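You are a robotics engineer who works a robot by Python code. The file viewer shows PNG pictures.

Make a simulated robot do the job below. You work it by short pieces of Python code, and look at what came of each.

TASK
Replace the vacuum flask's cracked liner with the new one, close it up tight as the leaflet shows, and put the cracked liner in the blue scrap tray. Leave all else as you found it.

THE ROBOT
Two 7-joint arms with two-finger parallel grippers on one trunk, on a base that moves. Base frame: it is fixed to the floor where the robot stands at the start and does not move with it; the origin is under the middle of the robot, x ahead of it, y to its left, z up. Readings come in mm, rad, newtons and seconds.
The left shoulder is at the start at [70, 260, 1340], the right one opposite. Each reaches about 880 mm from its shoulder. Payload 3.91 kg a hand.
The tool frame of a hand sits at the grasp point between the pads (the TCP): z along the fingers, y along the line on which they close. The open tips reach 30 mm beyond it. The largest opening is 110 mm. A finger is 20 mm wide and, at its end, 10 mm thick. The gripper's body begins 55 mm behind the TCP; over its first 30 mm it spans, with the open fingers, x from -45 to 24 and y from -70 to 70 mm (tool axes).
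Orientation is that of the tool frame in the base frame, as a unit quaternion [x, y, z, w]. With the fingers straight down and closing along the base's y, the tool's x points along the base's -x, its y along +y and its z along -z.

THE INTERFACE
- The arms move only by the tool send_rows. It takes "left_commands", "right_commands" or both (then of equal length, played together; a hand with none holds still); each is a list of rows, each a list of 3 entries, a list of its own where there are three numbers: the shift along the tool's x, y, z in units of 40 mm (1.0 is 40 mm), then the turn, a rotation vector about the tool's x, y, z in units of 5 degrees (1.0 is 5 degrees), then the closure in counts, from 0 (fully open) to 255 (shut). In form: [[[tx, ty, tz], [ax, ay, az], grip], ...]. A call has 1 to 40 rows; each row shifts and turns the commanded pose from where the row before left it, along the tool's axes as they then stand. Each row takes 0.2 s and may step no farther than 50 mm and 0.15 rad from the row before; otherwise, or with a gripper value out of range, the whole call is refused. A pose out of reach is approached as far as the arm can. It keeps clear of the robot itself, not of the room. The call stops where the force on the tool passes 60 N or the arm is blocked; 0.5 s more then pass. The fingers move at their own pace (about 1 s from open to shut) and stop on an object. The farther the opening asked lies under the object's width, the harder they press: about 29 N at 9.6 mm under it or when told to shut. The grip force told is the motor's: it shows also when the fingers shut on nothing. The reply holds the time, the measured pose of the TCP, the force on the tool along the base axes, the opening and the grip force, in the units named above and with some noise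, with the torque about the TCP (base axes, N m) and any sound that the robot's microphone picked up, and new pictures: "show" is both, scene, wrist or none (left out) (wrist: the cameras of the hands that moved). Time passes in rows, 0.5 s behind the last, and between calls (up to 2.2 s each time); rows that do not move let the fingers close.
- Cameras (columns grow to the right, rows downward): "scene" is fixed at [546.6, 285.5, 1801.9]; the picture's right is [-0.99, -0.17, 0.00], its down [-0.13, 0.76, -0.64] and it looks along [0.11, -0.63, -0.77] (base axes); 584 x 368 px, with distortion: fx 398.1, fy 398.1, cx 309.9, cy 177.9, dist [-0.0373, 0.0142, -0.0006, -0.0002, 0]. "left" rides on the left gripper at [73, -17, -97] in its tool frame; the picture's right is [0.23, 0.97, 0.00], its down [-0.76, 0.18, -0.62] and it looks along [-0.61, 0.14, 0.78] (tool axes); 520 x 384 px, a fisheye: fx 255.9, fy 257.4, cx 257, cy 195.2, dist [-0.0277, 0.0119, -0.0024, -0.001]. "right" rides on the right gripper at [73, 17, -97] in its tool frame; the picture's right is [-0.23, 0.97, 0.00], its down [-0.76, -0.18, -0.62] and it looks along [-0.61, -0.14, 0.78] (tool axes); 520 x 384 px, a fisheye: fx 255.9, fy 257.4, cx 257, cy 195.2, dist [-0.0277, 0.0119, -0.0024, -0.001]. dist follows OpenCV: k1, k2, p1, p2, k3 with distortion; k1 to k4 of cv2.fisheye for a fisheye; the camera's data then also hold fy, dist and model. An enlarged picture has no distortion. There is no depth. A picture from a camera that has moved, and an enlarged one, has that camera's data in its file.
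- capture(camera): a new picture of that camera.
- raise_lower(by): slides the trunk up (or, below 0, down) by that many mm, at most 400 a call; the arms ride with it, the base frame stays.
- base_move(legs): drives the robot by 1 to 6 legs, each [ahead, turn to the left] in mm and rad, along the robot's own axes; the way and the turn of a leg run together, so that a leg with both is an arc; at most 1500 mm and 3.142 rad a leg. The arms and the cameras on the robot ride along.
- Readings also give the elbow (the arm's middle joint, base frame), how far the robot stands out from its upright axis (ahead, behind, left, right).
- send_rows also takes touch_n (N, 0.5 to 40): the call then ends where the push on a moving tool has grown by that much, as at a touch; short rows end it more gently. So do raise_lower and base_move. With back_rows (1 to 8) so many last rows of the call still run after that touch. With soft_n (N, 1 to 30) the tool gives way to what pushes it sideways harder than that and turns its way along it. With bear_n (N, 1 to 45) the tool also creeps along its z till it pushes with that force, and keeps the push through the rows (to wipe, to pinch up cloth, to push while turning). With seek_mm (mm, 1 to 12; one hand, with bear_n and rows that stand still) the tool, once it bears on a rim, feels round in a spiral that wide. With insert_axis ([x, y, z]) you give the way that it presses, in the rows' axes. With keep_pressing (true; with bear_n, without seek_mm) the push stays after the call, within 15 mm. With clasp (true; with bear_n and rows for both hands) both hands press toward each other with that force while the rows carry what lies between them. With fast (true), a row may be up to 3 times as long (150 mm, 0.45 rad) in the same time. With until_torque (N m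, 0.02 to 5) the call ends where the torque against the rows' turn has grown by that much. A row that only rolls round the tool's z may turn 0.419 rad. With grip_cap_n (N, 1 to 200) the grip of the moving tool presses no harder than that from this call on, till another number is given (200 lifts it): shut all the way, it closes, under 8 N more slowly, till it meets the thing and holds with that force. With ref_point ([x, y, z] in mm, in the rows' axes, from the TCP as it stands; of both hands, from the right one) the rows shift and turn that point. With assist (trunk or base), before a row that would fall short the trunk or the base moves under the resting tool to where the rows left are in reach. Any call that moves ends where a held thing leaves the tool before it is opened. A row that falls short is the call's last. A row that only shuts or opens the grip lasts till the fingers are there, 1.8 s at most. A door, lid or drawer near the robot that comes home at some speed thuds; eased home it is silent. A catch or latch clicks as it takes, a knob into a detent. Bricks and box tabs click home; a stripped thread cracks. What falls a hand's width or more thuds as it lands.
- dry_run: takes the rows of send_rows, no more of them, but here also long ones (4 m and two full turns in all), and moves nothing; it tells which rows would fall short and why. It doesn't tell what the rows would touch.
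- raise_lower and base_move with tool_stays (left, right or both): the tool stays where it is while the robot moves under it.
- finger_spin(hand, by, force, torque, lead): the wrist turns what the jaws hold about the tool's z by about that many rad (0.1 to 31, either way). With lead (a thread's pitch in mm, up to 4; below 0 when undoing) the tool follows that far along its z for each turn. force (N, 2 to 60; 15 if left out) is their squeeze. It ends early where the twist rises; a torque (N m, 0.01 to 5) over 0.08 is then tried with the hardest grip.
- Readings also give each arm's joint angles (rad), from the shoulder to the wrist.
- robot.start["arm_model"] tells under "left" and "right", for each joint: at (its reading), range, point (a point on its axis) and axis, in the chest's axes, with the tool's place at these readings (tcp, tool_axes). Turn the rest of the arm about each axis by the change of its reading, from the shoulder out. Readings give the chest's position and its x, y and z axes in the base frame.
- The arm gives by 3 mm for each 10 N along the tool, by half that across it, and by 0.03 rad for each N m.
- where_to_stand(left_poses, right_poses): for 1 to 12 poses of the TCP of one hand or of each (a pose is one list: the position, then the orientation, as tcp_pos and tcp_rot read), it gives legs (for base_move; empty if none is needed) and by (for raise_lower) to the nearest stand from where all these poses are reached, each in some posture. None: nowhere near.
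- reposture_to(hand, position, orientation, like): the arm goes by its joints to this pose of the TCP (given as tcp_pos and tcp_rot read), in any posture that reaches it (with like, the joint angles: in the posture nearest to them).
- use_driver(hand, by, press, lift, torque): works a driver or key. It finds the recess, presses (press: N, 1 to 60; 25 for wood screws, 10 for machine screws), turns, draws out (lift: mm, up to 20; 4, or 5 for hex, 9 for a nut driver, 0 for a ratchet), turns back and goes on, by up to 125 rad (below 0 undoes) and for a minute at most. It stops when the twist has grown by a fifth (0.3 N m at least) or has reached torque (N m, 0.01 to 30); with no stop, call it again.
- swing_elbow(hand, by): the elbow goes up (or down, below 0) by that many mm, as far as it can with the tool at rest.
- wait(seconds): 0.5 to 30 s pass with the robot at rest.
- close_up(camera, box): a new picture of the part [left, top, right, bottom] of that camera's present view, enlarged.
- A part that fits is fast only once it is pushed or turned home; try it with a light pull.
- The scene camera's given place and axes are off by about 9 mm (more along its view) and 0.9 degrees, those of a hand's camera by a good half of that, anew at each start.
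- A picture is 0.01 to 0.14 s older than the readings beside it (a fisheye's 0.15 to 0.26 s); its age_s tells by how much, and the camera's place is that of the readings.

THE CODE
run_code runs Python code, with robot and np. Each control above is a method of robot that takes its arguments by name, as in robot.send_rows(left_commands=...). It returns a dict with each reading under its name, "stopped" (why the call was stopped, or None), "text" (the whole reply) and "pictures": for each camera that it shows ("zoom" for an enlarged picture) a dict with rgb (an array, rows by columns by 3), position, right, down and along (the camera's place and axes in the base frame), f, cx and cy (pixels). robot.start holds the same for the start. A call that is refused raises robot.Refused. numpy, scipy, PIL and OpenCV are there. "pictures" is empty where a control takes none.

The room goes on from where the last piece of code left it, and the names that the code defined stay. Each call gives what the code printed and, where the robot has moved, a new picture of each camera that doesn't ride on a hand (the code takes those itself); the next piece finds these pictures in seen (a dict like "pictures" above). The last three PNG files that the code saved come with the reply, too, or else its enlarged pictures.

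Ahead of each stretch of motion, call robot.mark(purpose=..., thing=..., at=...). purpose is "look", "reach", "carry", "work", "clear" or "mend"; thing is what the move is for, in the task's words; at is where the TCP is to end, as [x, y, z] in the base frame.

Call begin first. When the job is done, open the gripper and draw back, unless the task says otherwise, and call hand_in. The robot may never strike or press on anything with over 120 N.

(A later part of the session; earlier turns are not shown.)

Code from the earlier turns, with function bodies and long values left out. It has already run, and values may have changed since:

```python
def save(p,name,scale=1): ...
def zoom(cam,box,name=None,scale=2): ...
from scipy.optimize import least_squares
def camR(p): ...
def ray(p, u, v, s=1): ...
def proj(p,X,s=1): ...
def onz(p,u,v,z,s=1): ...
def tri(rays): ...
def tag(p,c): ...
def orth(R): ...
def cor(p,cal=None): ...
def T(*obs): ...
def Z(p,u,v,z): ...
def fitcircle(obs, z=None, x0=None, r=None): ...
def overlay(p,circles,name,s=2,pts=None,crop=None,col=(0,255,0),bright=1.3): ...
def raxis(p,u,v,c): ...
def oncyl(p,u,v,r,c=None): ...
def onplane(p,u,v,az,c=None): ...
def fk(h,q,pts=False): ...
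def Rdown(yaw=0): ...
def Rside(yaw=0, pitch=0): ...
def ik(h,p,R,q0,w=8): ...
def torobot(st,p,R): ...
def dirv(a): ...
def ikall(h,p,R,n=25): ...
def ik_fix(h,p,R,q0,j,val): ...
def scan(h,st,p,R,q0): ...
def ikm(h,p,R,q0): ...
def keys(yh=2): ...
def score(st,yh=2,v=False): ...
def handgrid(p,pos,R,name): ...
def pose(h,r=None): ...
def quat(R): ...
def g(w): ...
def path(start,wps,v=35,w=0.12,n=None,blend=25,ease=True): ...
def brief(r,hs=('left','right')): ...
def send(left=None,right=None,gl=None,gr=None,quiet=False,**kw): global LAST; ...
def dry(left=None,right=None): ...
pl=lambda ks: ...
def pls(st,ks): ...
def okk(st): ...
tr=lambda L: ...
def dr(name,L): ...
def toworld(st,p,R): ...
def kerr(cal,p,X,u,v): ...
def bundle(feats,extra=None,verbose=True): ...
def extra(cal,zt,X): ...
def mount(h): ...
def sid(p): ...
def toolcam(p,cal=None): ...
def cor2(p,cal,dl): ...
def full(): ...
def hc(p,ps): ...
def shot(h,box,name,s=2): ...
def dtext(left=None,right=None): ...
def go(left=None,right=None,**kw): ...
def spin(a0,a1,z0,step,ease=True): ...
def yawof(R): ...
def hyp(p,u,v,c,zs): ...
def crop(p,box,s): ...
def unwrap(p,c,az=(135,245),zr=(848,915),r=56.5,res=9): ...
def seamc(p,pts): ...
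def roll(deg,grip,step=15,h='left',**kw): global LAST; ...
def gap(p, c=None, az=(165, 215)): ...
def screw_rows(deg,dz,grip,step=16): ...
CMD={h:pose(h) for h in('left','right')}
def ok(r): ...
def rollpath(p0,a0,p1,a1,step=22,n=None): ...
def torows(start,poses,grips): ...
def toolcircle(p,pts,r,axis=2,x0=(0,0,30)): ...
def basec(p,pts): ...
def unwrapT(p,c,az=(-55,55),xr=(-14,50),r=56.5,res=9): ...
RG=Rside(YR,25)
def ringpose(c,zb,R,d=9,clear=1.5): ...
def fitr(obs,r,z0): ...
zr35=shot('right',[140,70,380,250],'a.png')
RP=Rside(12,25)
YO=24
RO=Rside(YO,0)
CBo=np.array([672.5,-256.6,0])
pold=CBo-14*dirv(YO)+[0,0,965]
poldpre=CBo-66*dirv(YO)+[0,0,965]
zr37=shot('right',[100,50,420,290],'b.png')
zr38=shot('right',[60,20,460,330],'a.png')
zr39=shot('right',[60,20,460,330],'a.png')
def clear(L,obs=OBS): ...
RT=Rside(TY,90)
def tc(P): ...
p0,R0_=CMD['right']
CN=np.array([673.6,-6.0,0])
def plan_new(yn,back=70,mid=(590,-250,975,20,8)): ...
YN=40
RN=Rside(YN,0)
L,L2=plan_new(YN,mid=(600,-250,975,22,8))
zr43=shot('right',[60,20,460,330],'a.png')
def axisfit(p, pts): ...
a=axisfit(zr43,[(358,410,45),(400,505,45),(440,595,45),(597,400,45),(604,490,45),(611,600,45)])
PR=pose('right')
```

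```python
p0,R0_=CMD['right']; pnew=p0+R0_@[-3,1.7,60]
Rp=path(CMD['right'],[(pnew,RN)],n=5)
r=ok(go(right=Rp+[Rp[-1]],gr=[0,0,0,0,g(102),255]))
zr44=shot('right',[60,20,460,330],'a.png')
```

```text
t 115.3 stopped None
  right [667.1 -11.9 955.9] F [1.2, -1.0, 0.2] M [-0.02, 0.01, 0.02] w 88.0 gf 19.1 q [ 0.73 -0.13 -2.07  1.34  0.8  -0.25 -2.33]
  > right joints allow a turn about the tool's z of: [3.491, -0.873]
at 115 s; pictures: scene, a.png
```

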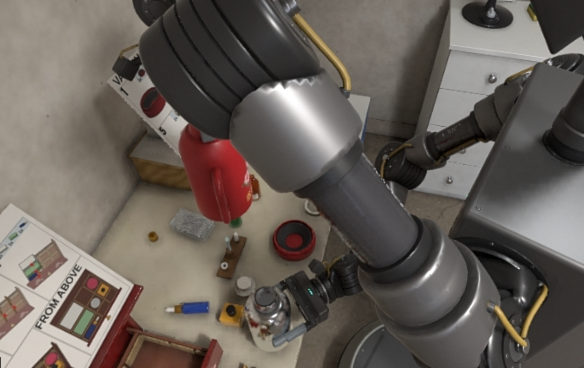

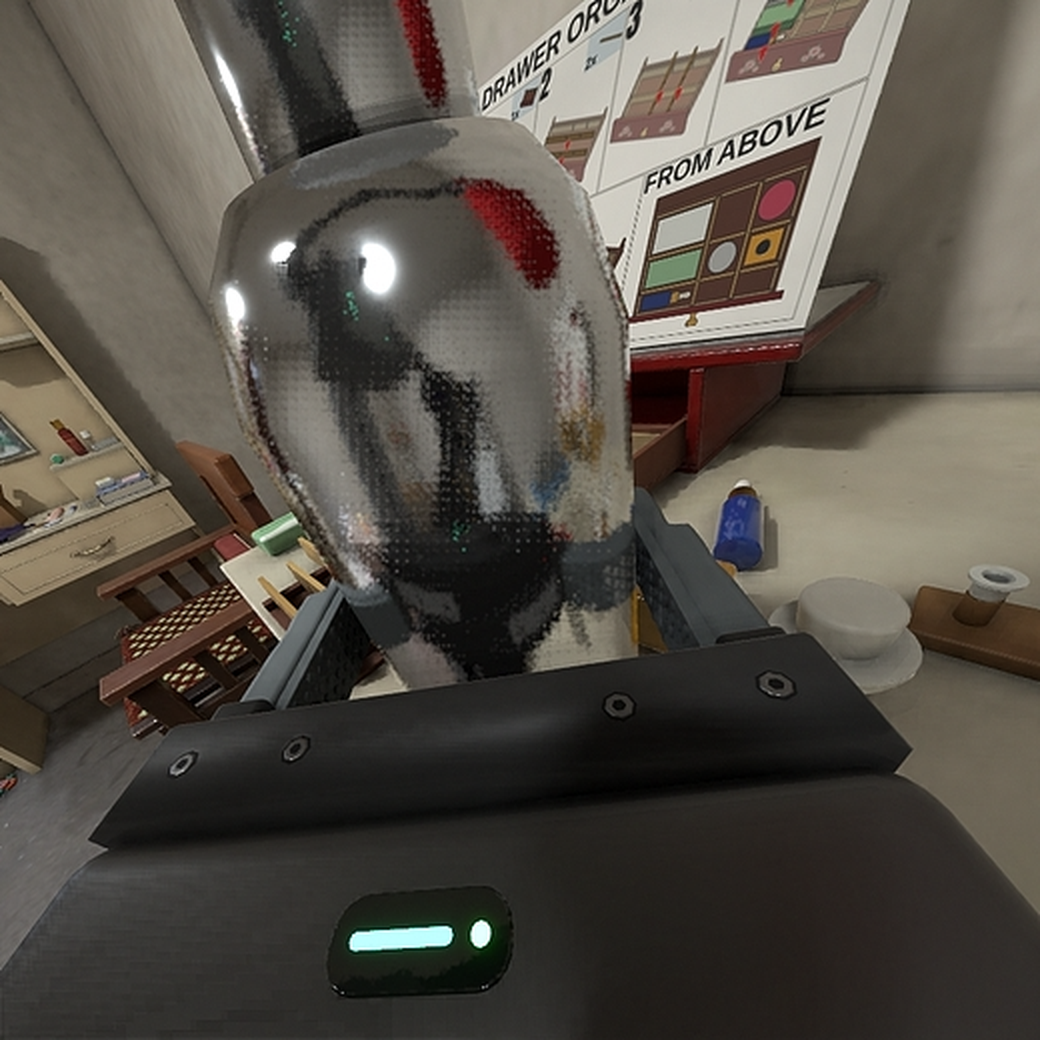

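```python
a=axisfit(zr44,[(243,430,45),(285,510,45),(330,577,45),(630,360,45),(633,470,45),(638,640,45)]); print(a)
print('neck old',axisfit(zr39,[(185,15,21),(215,85,21),(255,180,21),(466,15,21),(475,70,21),(483,125,21)]))
an=axisfit(zr44,[(190,25,21),(215,85,21),(250,168,21),(465,15,21),(472,65,21),(479,110,21)]); print('neck new',an)
zs44=shot('scene',[262,215,332,272],'b.png')
```

```text
(array([-0.33, 11.6 ]), array([-0.6,  0.6, -0. , -0.4, -0.2,  0.5]))
neck old (array([-0.31, 10.24]), array([-0. , -0. ,  0.1,  0.1,  0.1, -0.1]))
neck new (array([-0.55, 10.96]), array([-0.1,  0. ,  0.1,  0.2, -0. , -0.1]))
at 115 s; pictures: b.png
```

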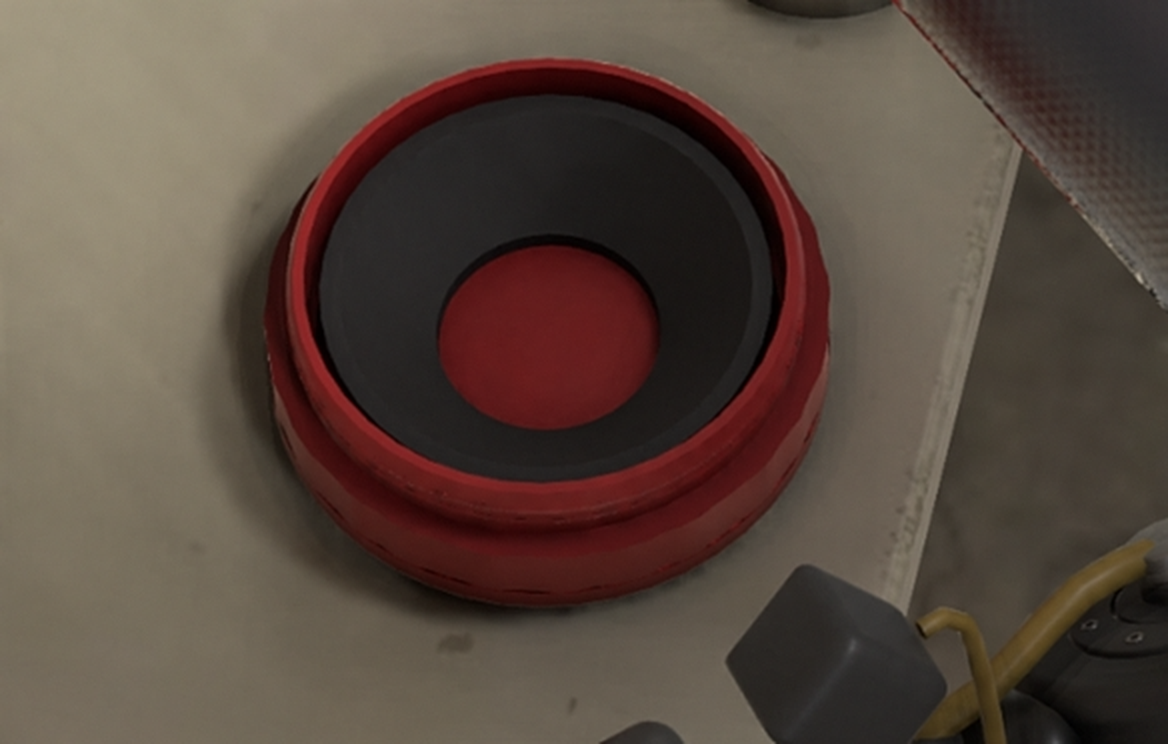

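```python
p0,R0_=CMD['right']; offR=pose('right')[0]-p0; print(offR)
pset=np.array([659.2,-261.9,962.5])-offR*[0.5,0.5,0.5]
robot.mark(purpose='carry',thing="new liner",at=pset.tolist())
L=[(p0+[0,0,4],RN)]+path((p0+[0,0,4],RN),[(p0+[0,0,58],RN),(pset+[0,0,52],RO),(pset+[0,0,12],RO)],v=30,blend=16)
r=ok(go(right=L))
zs45=shot('scene',[262,215,332,272],'a.png'); zr45=shot('right',[60,20,460,330],'b.png')
```

```text
[0.07 1.83 1.9 ]
t 118.9 stopped None
  right [ 658.9 -263.1  977.1] F [0.8, -0.9, -2.9] M [0.0, 0.04, -0.01] w 88.3 gf 18.9 q [ 0.83  0.37 -2.07  1.74  1.   -0.28 -2.4 ]
  > right joints allow a turn about the tool's z of: [5.76, -0.698]
at 119 s; pictures: scene, a.png, b.png
```

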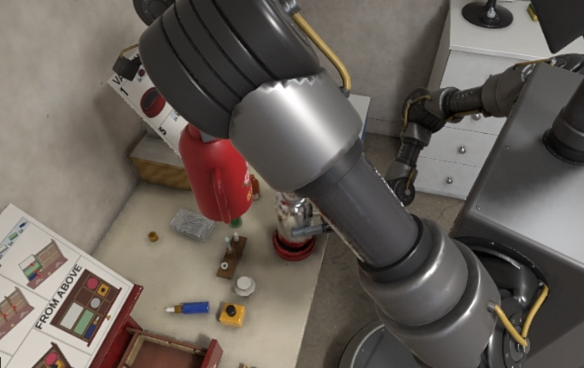

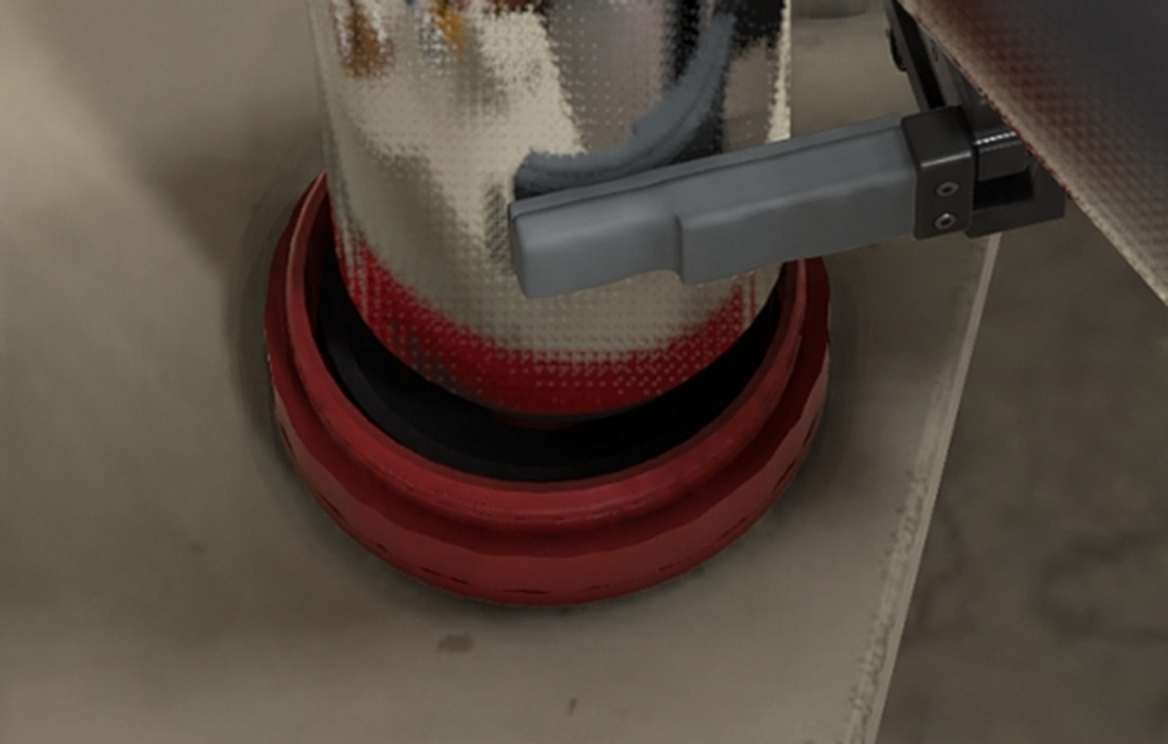

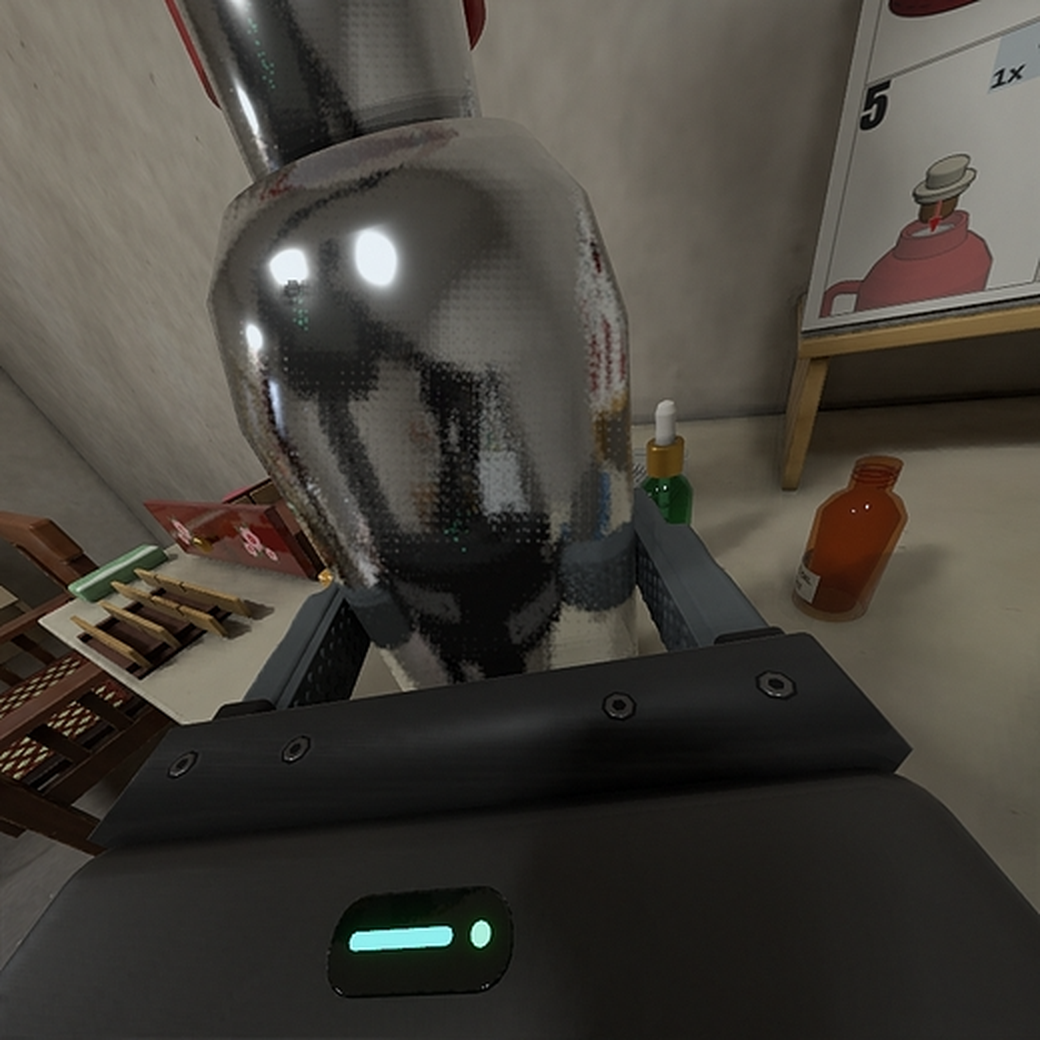

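```python
p0,R0_=CMD['right']; p1=p0+[1.8,1.2,-4]
r=go(right=[(p1,RO)]+[(p1+[0,0,-1.8*i],RO) for i in range(1,12)],touch_n=6)
zs46=shot('scene',[262,215,332,272],'a.png'); zr46=shot('right',[60,20,460,330],'b.png')
```

```text
t 121.0 stopped stopped in row 8 (right hand): the force on the tool changed by as much as was asked; the commanded pose now lies on the row's line, as far along as the tool got
  right [ 660.9 -260.7  964.5] F [0.3, -0.4, -1.7] M [-0.02, 0.03, 0.01] w 88.3 gf 19.2 q [ 0.81  0.36 -2.07  1.7   1.   -0.25 -2.39]
  > right joints allow a turn about the tool's z of: [6.109, -0.698]
  > stopped in row 8 (right hand): the force on the tool changed by as much as was asked; the commanded pose now lies on the row's line, as far along as the tool got
at 121 s; pictures: scene, a.png, b.png
```

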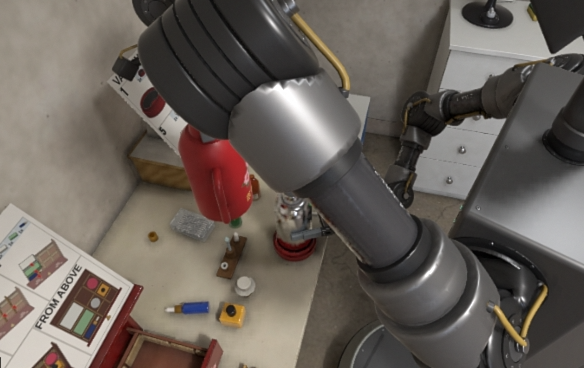

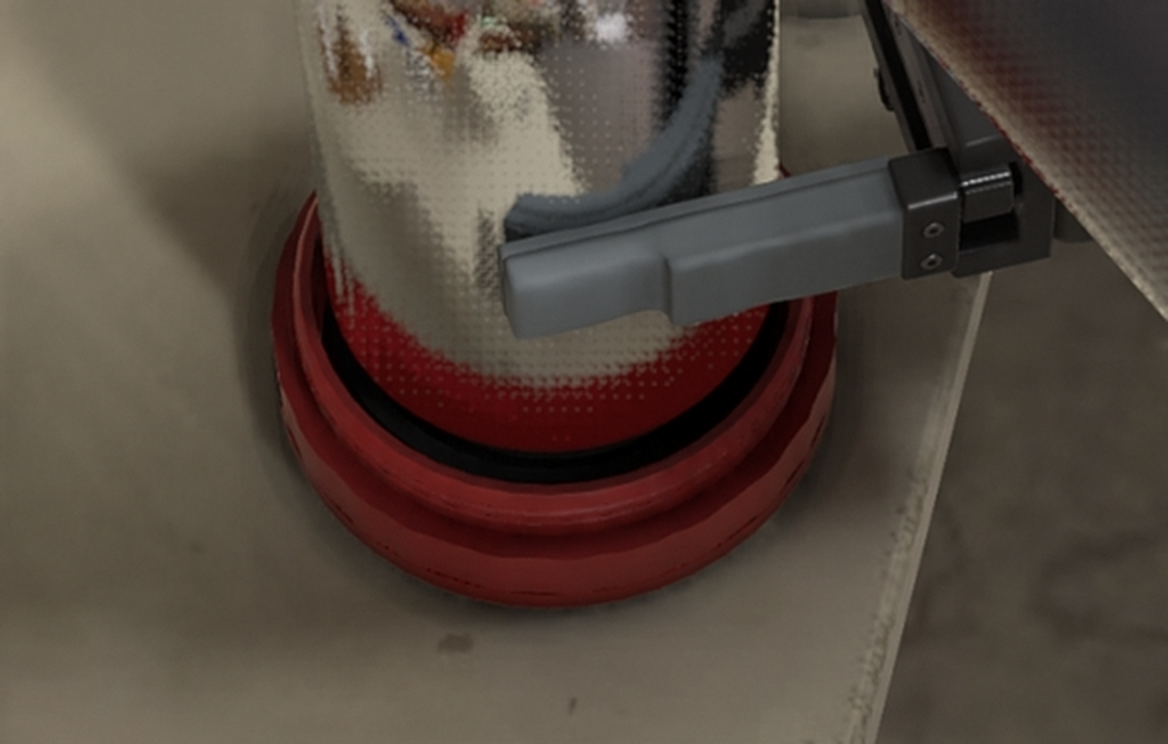

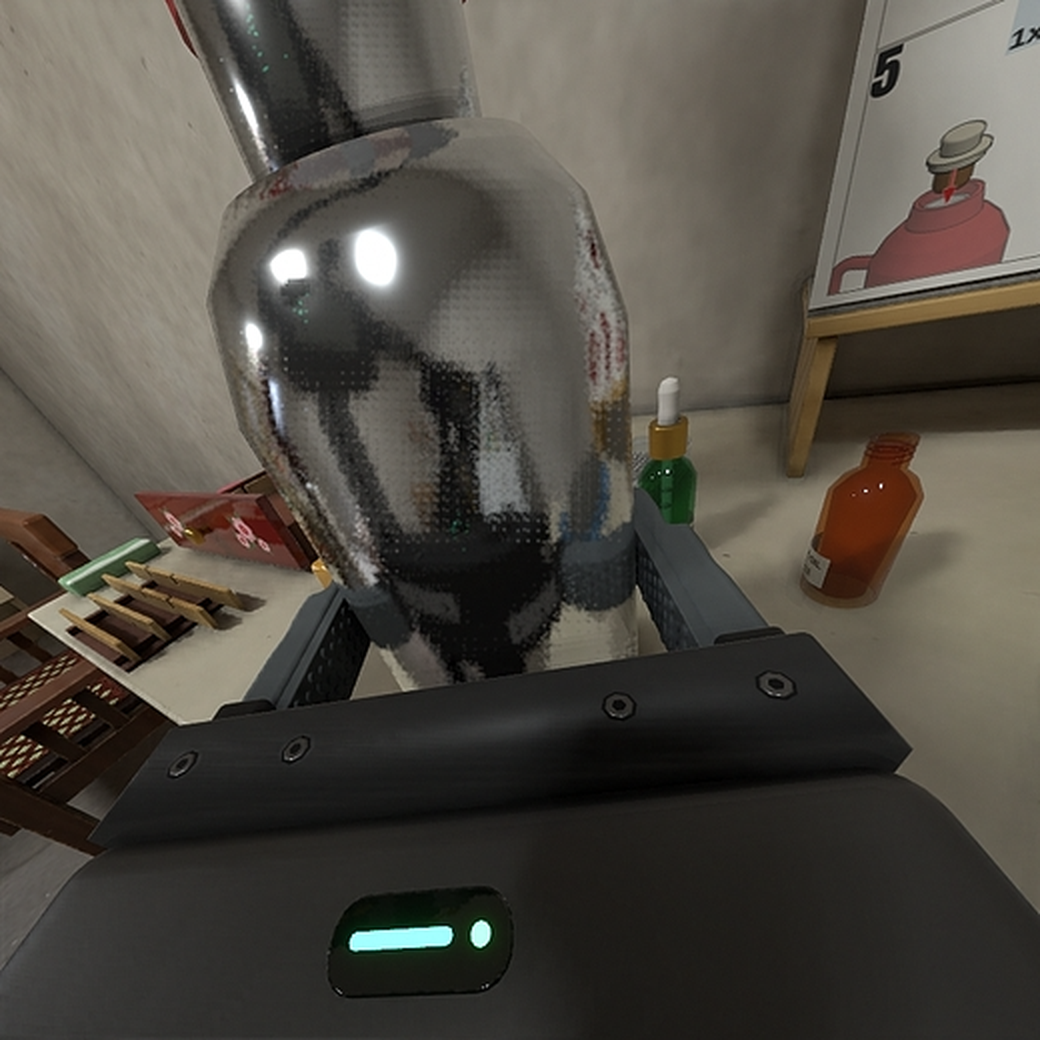

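```python
p0,R0_=CMD['right']
robot.mark(purpose='work',thing="new liner",at=(p0+[0,0,-3]).tolist())
r=ok(go(right=[(p0+[0,0,-d],RO) for d in (0.8,1.6,2.4,2.4)]))
zs47=shot('scene',[262,215,332,272],'a.png'); zr47=shot('right',[60,20,460,330],'b.png')
```

```text
t 121.8 stopped None
  right [ 660.7 -260.9  965.5] F [-0.2, 0.1, 5.6] M [0.09, 0.09, 0.01] w 88.3 gf 18.7 q [ 0.8   0.35 -2.06  1.69  1.01 -0.25 -2.4 ]
  > right joints allow a turn about the tool's z of: [6.109, -0.698]
at 122 s; pictures: scene, a.png, b.png
```

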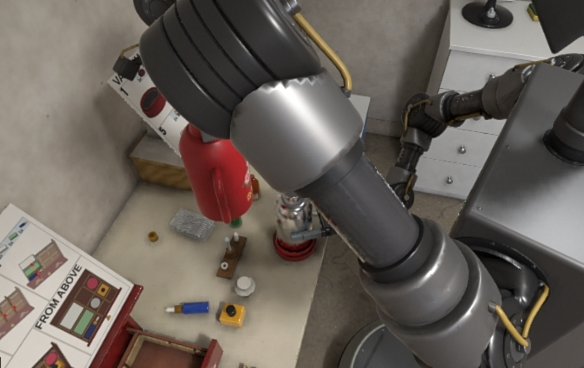

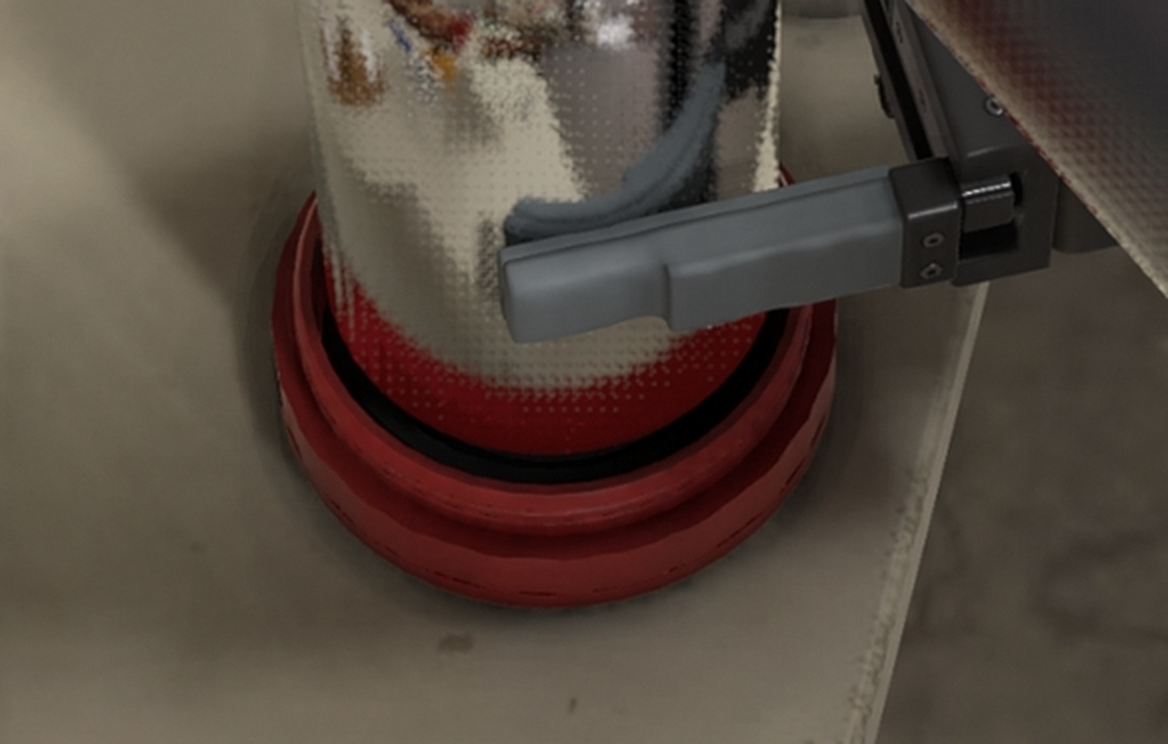

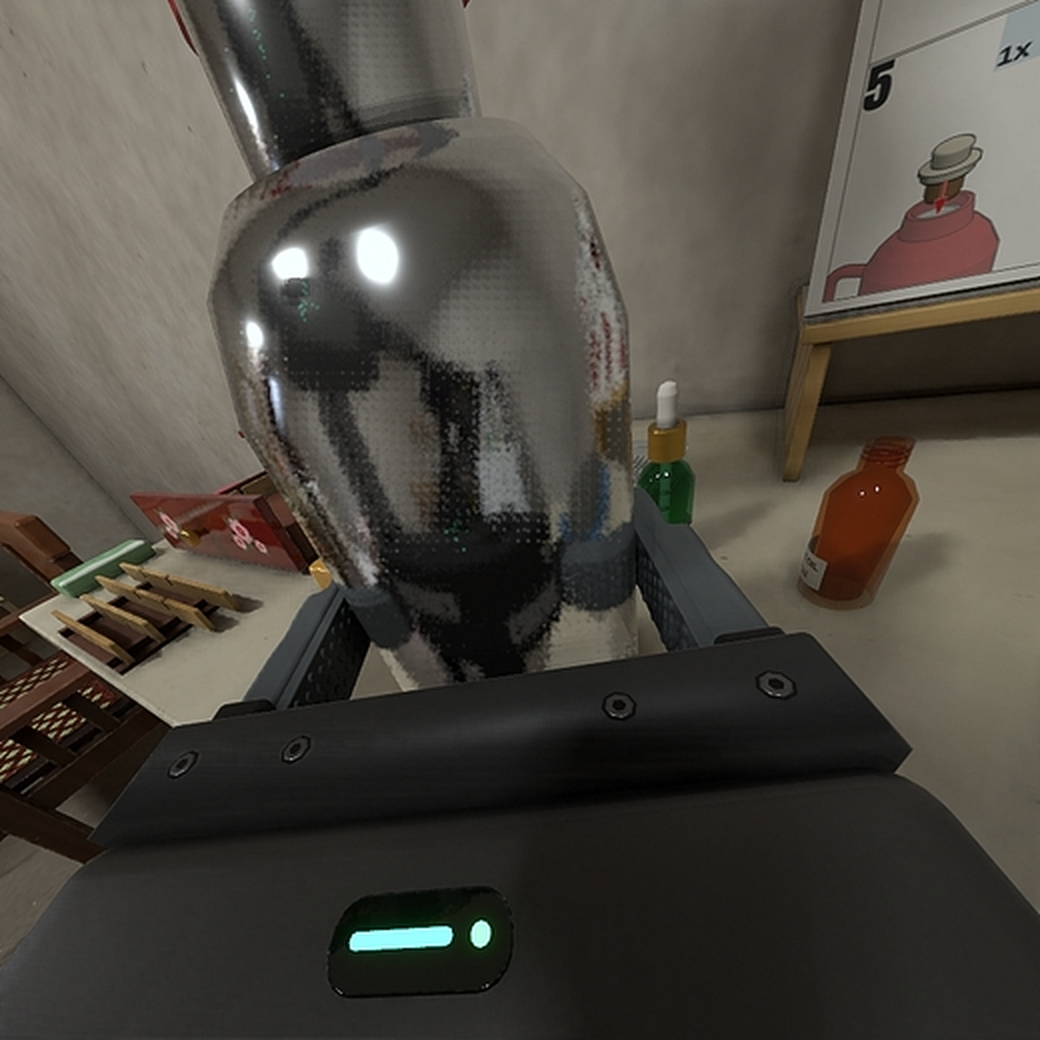

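```python
p0,R0_=CMD['right']
robot.mark(purpose='clear',thing="new liner",at=poldpre.tolist())
p1=p0+[0,0,1.8]
L=[(p1,RO),(p1,RO)]+path((p1,RO),[(p1-52*dirv(YO),RO)],n=5)
r=ok(go(right=L,gr=[255,0]))
zr48=shot('right',[60,20,460,330],'b.png'); zs48=shot('scene',[268,180,328,218],'c.png'); zs48b=shot('scene',[262,215,332,272],'a.png')
```

```text
t 124.1 stopped None
  right [ 613.7 -280.5  960.7] F [0.2, 0.0, -0.6] M [-0.01, -0.01, 0.03] w 110.1 gf 0.0 q [ 0.76  0.46 -2.1   1.82  1.06 -0.21 -2.51]
  > right joints allow a turn about the tool's z of: [5.76, -0.524]
at 124 s; pictures: scene, b.png, c.png, a.png
```

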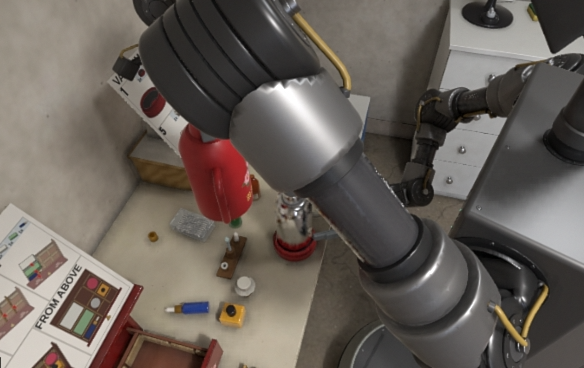

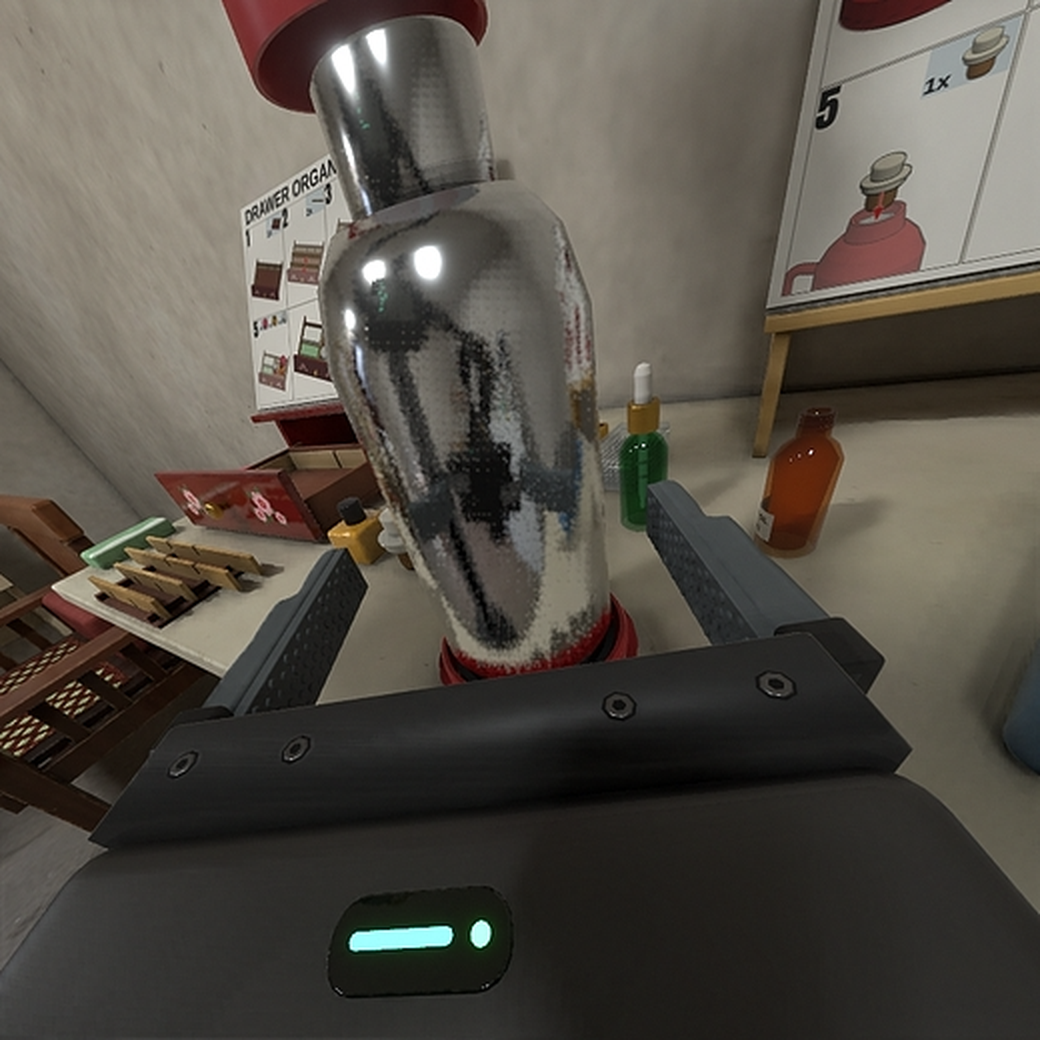

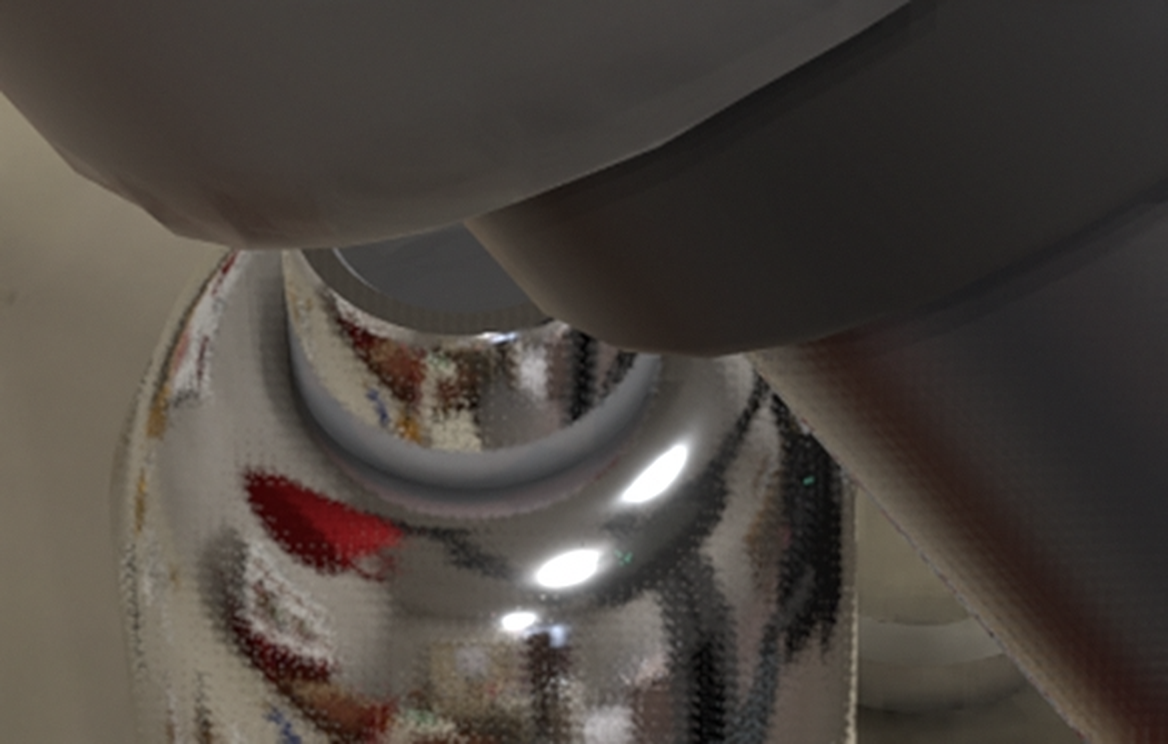

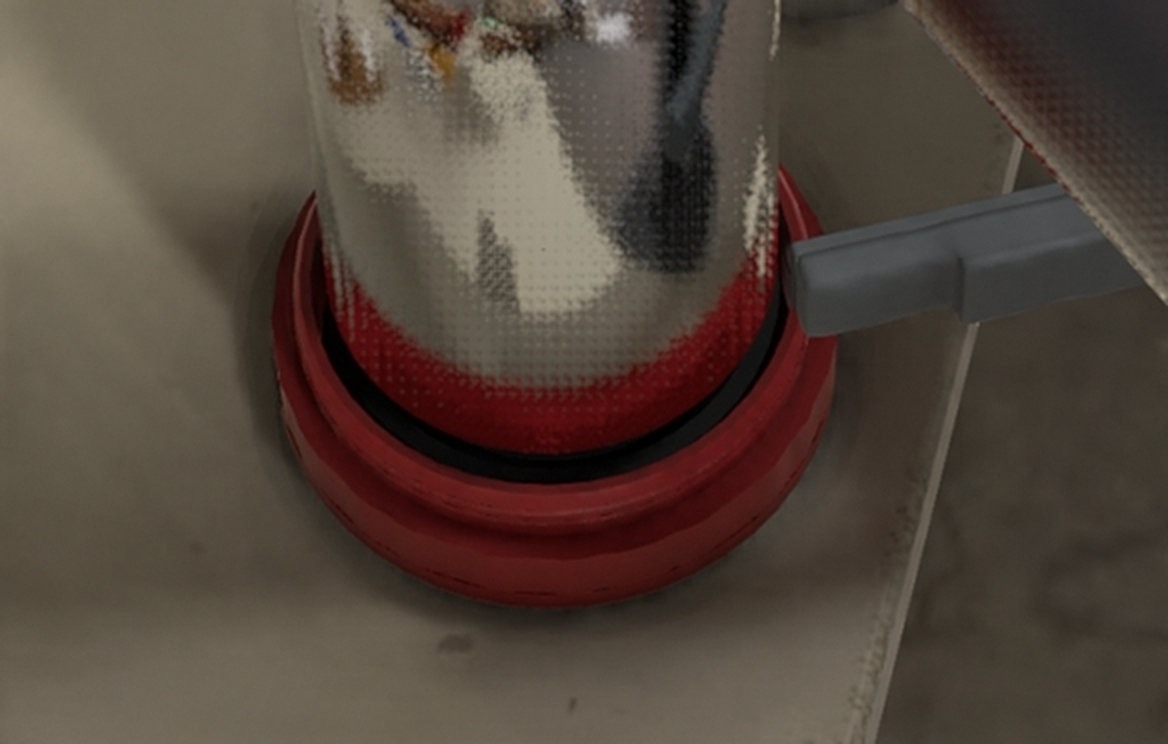

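```python
a=axisfit(zr48,[(383,495,45),(428,595,45),(597,400,45),(604,510,45),(609,595,45)]); PR=pose('right'); cn=(PR[0]+PR[1]@[0,*a[0]]); print(a,cn,[raxis(zr48,u,v,cn[:2]) for u,v in[(310,88),(476,42)]])
p0,R0_=CMD['right']; print(PR[0]-p0)
pk=np.array([614.1,-386.7,872.0])
robot.mark(purpose='reach',thing="liner's neck ring",at=pk.tolist())
L=path((p0,R0_),[(np.array([598,-302,960.]),Rside(23,3)),(np.array([596,-368,935.]),Rside(17,15)),(pk+[-2,0,32],RP),(pk+[0,0,14],RP)],v=30,blend=15)
r=ok(go(right=L,gr=[0,0,0,g(74)],grip_cap_n=14))
zr49=shot('right',[100,50,420,290],'a.png')
```

```text
(array([ 0.71, 65.96]), array([ 0.2, -0.2,  0.3,  0.1, -0.3])) [ 674.39 -254.67  960.44] [(21.6, 1080.7), (-21.7, 1080.1)]
[ 0.3   1.35 -3.2 ]
t 126.3 stopped None
  right [ 612.7 -387.7  886.1] F [-1.3, 0.9, -0.4] M [0.03, 0.01, -0.01] w 75.0 gf 0.2 q [ 0.87  0.6  -2.12  1.82  0.81 -0.57 -2.23]
  > right joints allow a turn about the tool's z of: [5.585, -0.873]
at 126 s; pictures: scene, a.png
```

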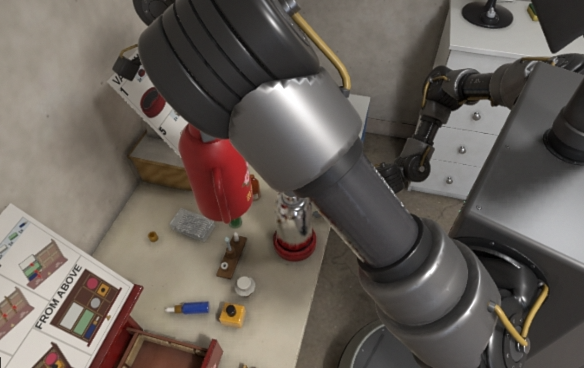

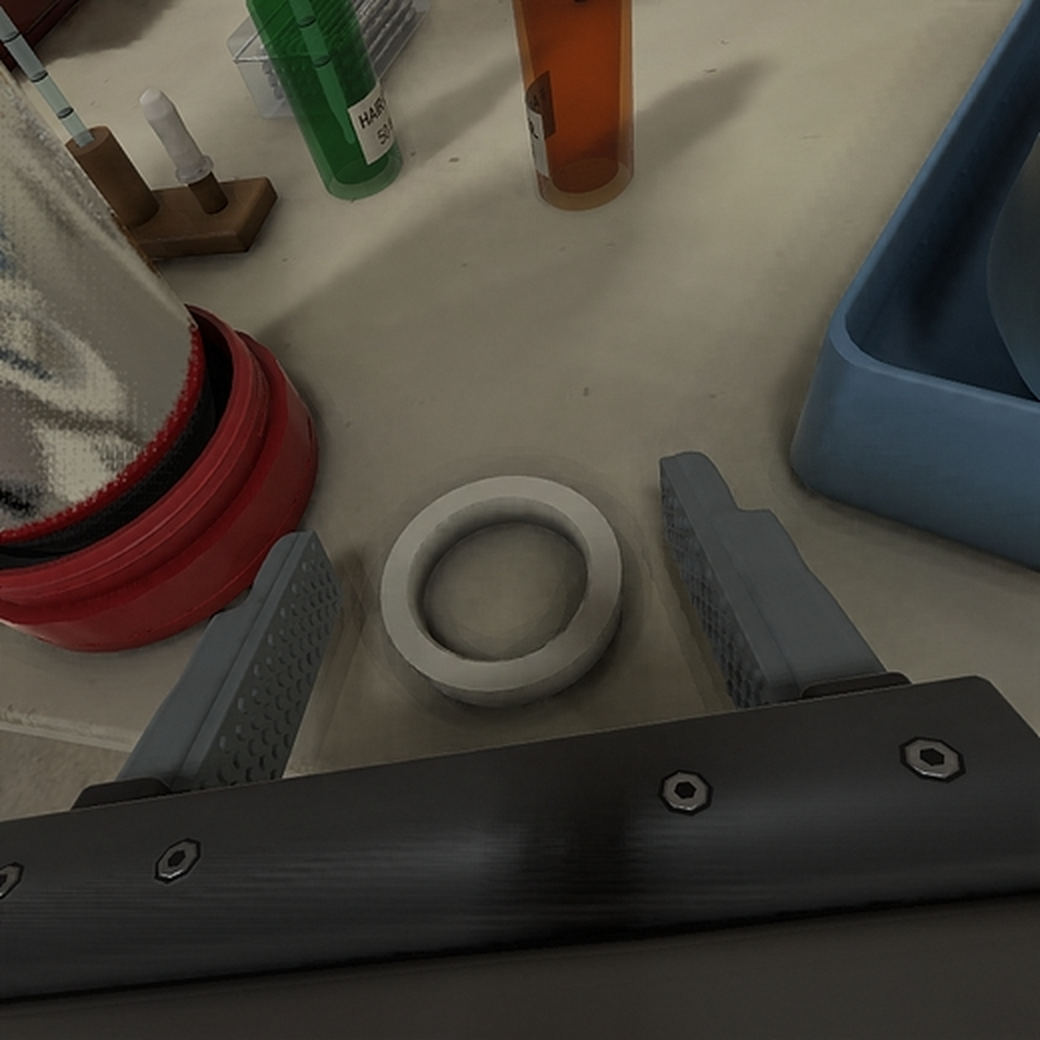

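```python
def relcircle(p,pts,r,R):
    # horizontal circle, centre relative to the TCP in base axes, for nominal tool orientation R
    q=toolcam(p); rays=[ray(q,u,v,2) for u,v in pts]; rays=[(R@o,R@d) for o,d in rays]
    s=least_squares(lambda x:[np.linalg.norm((o+d*(x[2]-o[2])/d[2])[:2]-x[:2])-r for o,d in rays],[20,0,-10.]); return s.x,round(float(np.abs(s.fun).max()),2)
c37=relcircle(zr37,[(365,575),(385,505),(440,457),(510,442),(580,460),(620,510),(624,570),(590,632),(530,667),(470,672),(410,655),(378,620)],30,RP)
c49=relcircle(zr49,[(381,597),(400,535),(450,490),(515,476),(580,495),(615,540),(619,595),(587,652),(535,684),(475,691),(425,675),(393,640)],30,RP)
print(c37,c49,c49[0]-c37[0])
p0,R0_=CMD['right']; d=c49[0]-c37[0]; pk=p0+[d[0],d[1],max(d[2],-14.5)+0.3]
L=path((p0,RP),[(pk,RP)],n=3,ease=False)
r=ok(go(right=L+[L[-1]],gr=[g(72),g(72),g(70),255]))
zr50=shot('right',[100,50,420,290],'a.png')
```

```text
(array([19.14,  3.4 , -7.26]), 0.69) (array([ 20.06,   5.12, -21.41]), 0.52) [  0.92   1.72 -14.16]
t 128.9 stopped None
  right [ 614.3 -385.3  871.9] F [0.0, 0.0, -0.6] M [-0.02, -0.02, -0.01] w 58.5 gf 14.9 q [ 0.86  0.57 -2.14  1.77  0.82 -0.56 -2.21]
  > right joints allow a turn about the tool's z of: [6.109, -0.873]
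at 129 s; pictures: scene, a.png
```

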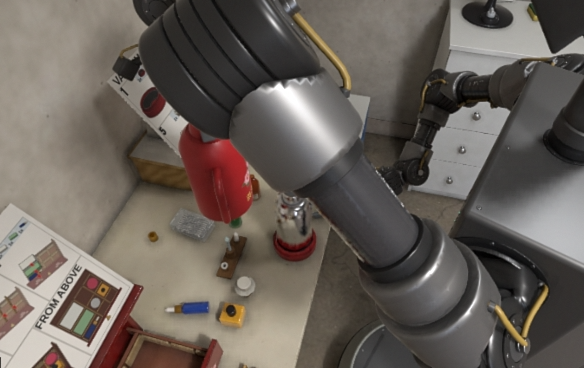

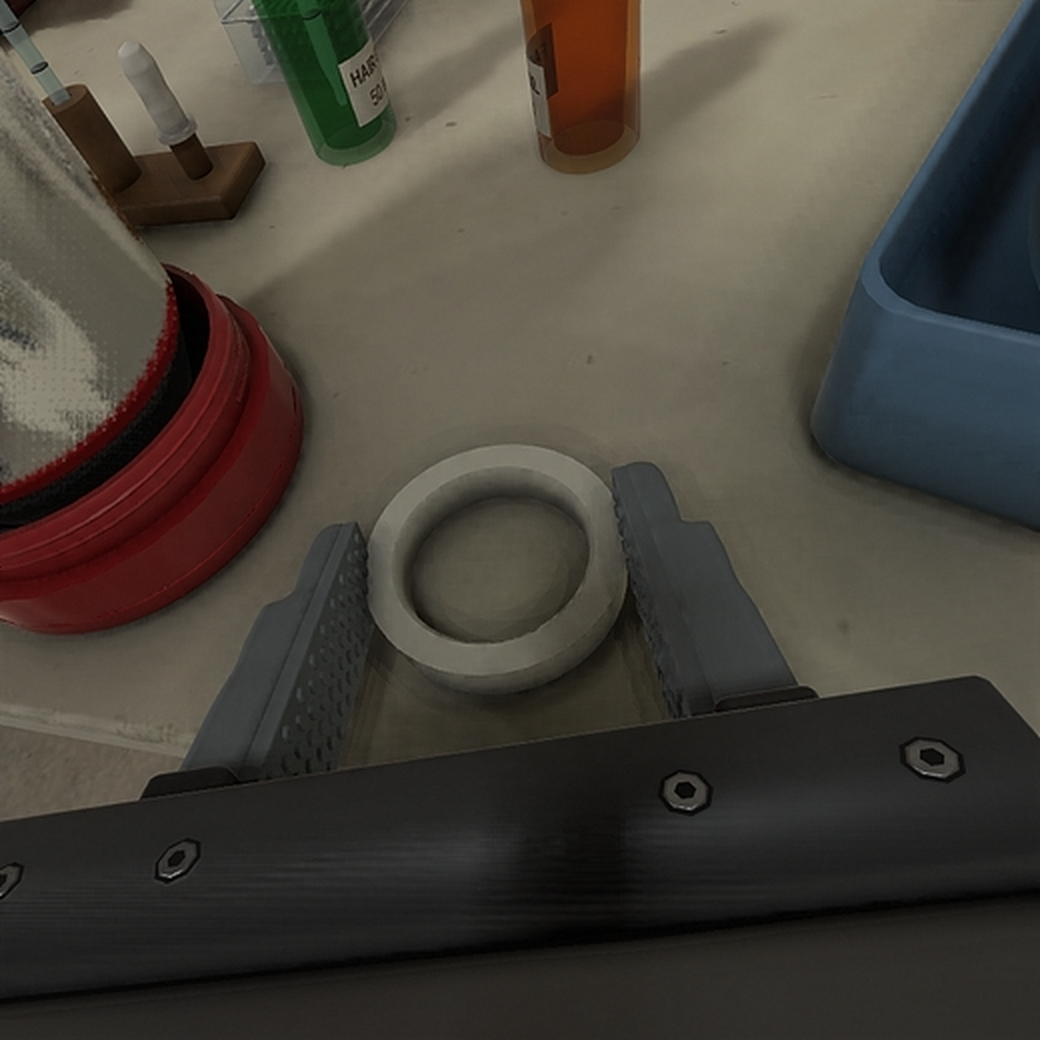

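```python
p0,R0_=CMD['right']; pr_=np.array([654.0,-262.2,1077.0])
robot.mark(purpose='carry',thing="liner's neck ring",at=pr_.tolist())
L=[(p0+[0,0,4],RP)]+path((p0+[0,0,4],RP),[(p0+[0,0,110],Rside(16,25)),(np.array([624,-365,1112.]),Rside(23,25)),(pr_+[0,0,44],RG),(pr_+[0,0,33],RG)],v=34,blend=22)
r=ok(go(right=L))
zr51=shot('right',[140,70,380,250],'a.png')
```

```text
t 132.7 stopped None
  right [ 654.4 -262.5 1109.2] F [-0.5, -0.1, -0.3] M [0.01, 0.0, -0.02] w 58.5 gf 14.2 q [ 1.47  0.39 -2.11  2.25  0.26 -0.99 -1.7 ]
  > right joints allow a turn about the tool's z of: [4.712, -1.396]
at 133 s; pictures: scene, a.png
```

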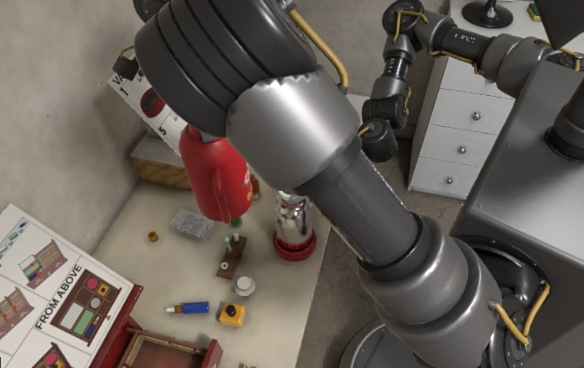

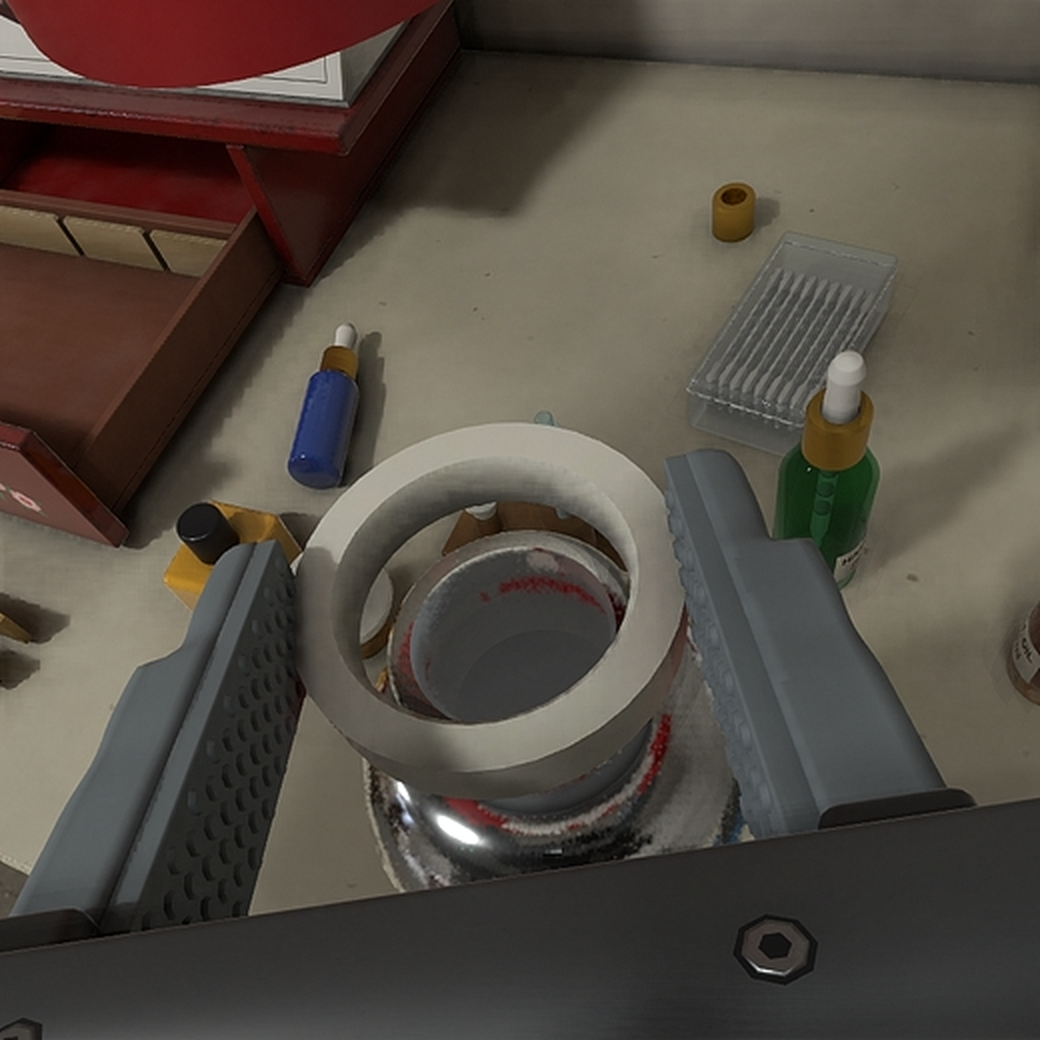

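```python
ring51=relcircle(zr51,[(297,610),(320,520),(400,450),(520,423),(610,445),(670,520),(680,620),(640,690),(570,745),(480,771),(400,762),(335,720)],30,RG)
mpts=[(387,660),(405,600),(450,553),(520,530),(590,545),(628,580),(395,695),(420,718)]
ring35=relcircle(zr35,[(296,600),(320,515),(400,445),(520,417),(610,440),(670,515),(680,615),(640,685),(570,740),(480,763),(400,755),(335,713)],30,RG)
m35p=[(350,610),(375,545),(435,492),(520,475),(590,497),(627,560),(605,635),(545,688),(460,706),(385,680)]
for r_ in(20.5,21,21.5): print(r_,'51',relcircle(zr51,mpts,r_,RG),'35',relcircle(zr35,m35p,r_,RG))
print(ring51,ring35)
def relz(p,pts,z,R):
    q=toolcam(p); rays=[ray(q,u,v,2) for u,v in pts]; P=np.array([(R@o+R@d*(z-(R@o)[2])/(R@d)[2])[:2] for o,d in rays])
    s=least_squares(lambda x:np.linalg.norm(P-x[:2],axis=1)-x[2],[20,5,21.]); return s.x
print([ (z,relz(zr51,mpts,z,RG)) for z in(-24,-26,-28)],[(z,relz(zr35,m35p,z,RG)) for z in(-11,-13,-15)])
```

```text
20.5 51 (array([ 16.74,   5.3 , -22.27]), 0.73) 35 (array([18.12,  7.37, -9.23]), 0.75)
21 51 (array([ 18.2 ,   6.43, -25.36]), 0.75) 35 (array([ 19.61,   8.56, -12.01]), 0.76)
21.5 51 (array([ 19.66,   7.56, -28.46]), 0.76) 35 (array([ 21.1 ,   9.74, -14.79]), 0.78)
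(array([18.28,  8.17, -8.92]), 1.0) (array([19.04,  8.34, -8.52]), 0.87)
[(-24, array([17.57,  5.95, 20.77])), (-26, array([18.51,  6.68, 21.09])), (-28, array([19.45,  7.41, 21.41]))] [(-11, array([19.07,  8.13, 20.81])), (-13, array([20.14,  8.98, 21.17])), (-15, array([21.21,  9.83, 21.53]))]
at 133 s; pictures: none, as the robot has not moved
```

```python
p0,R0_=CMD['right']; p1=p0+[-0.3,-1.8,-2.5]
L=[(p1,RG)]+[(p1+[0,0,-d],RG) for d in (2.5,5,8,12,17,22,25.5,27.5,29,30.5,32,33.5)]
r=go(right=L,touch_n=2.5)
zr52=shot('right',[140,70,380,250],'a.png')
```

```text
t 135.5 stopped stopped in row 11 (right hand): the force on the tool changed by as much as was asked; the commanded pose now lies on the row's line, as far along as the tool got
  right [ 653.8 -262.4 1079.6] F [-0.2, 0.0, -0.3] M [-0.04, -0.03, 0.01] w 58.5 gf 14.5 q [ 1.35  0.41 -2.1   2.2   0.37 -0.95 -1.87]
  > right joints allow a turn about the tool's z of: [5.061, -1.222]
  > stopped in row 11 (right hand): the force on the tool changed by as much as was asked; the commanded pose now lies on the row's line, as far along as the tool got
at 135 s; pictures: scene, a.png
```

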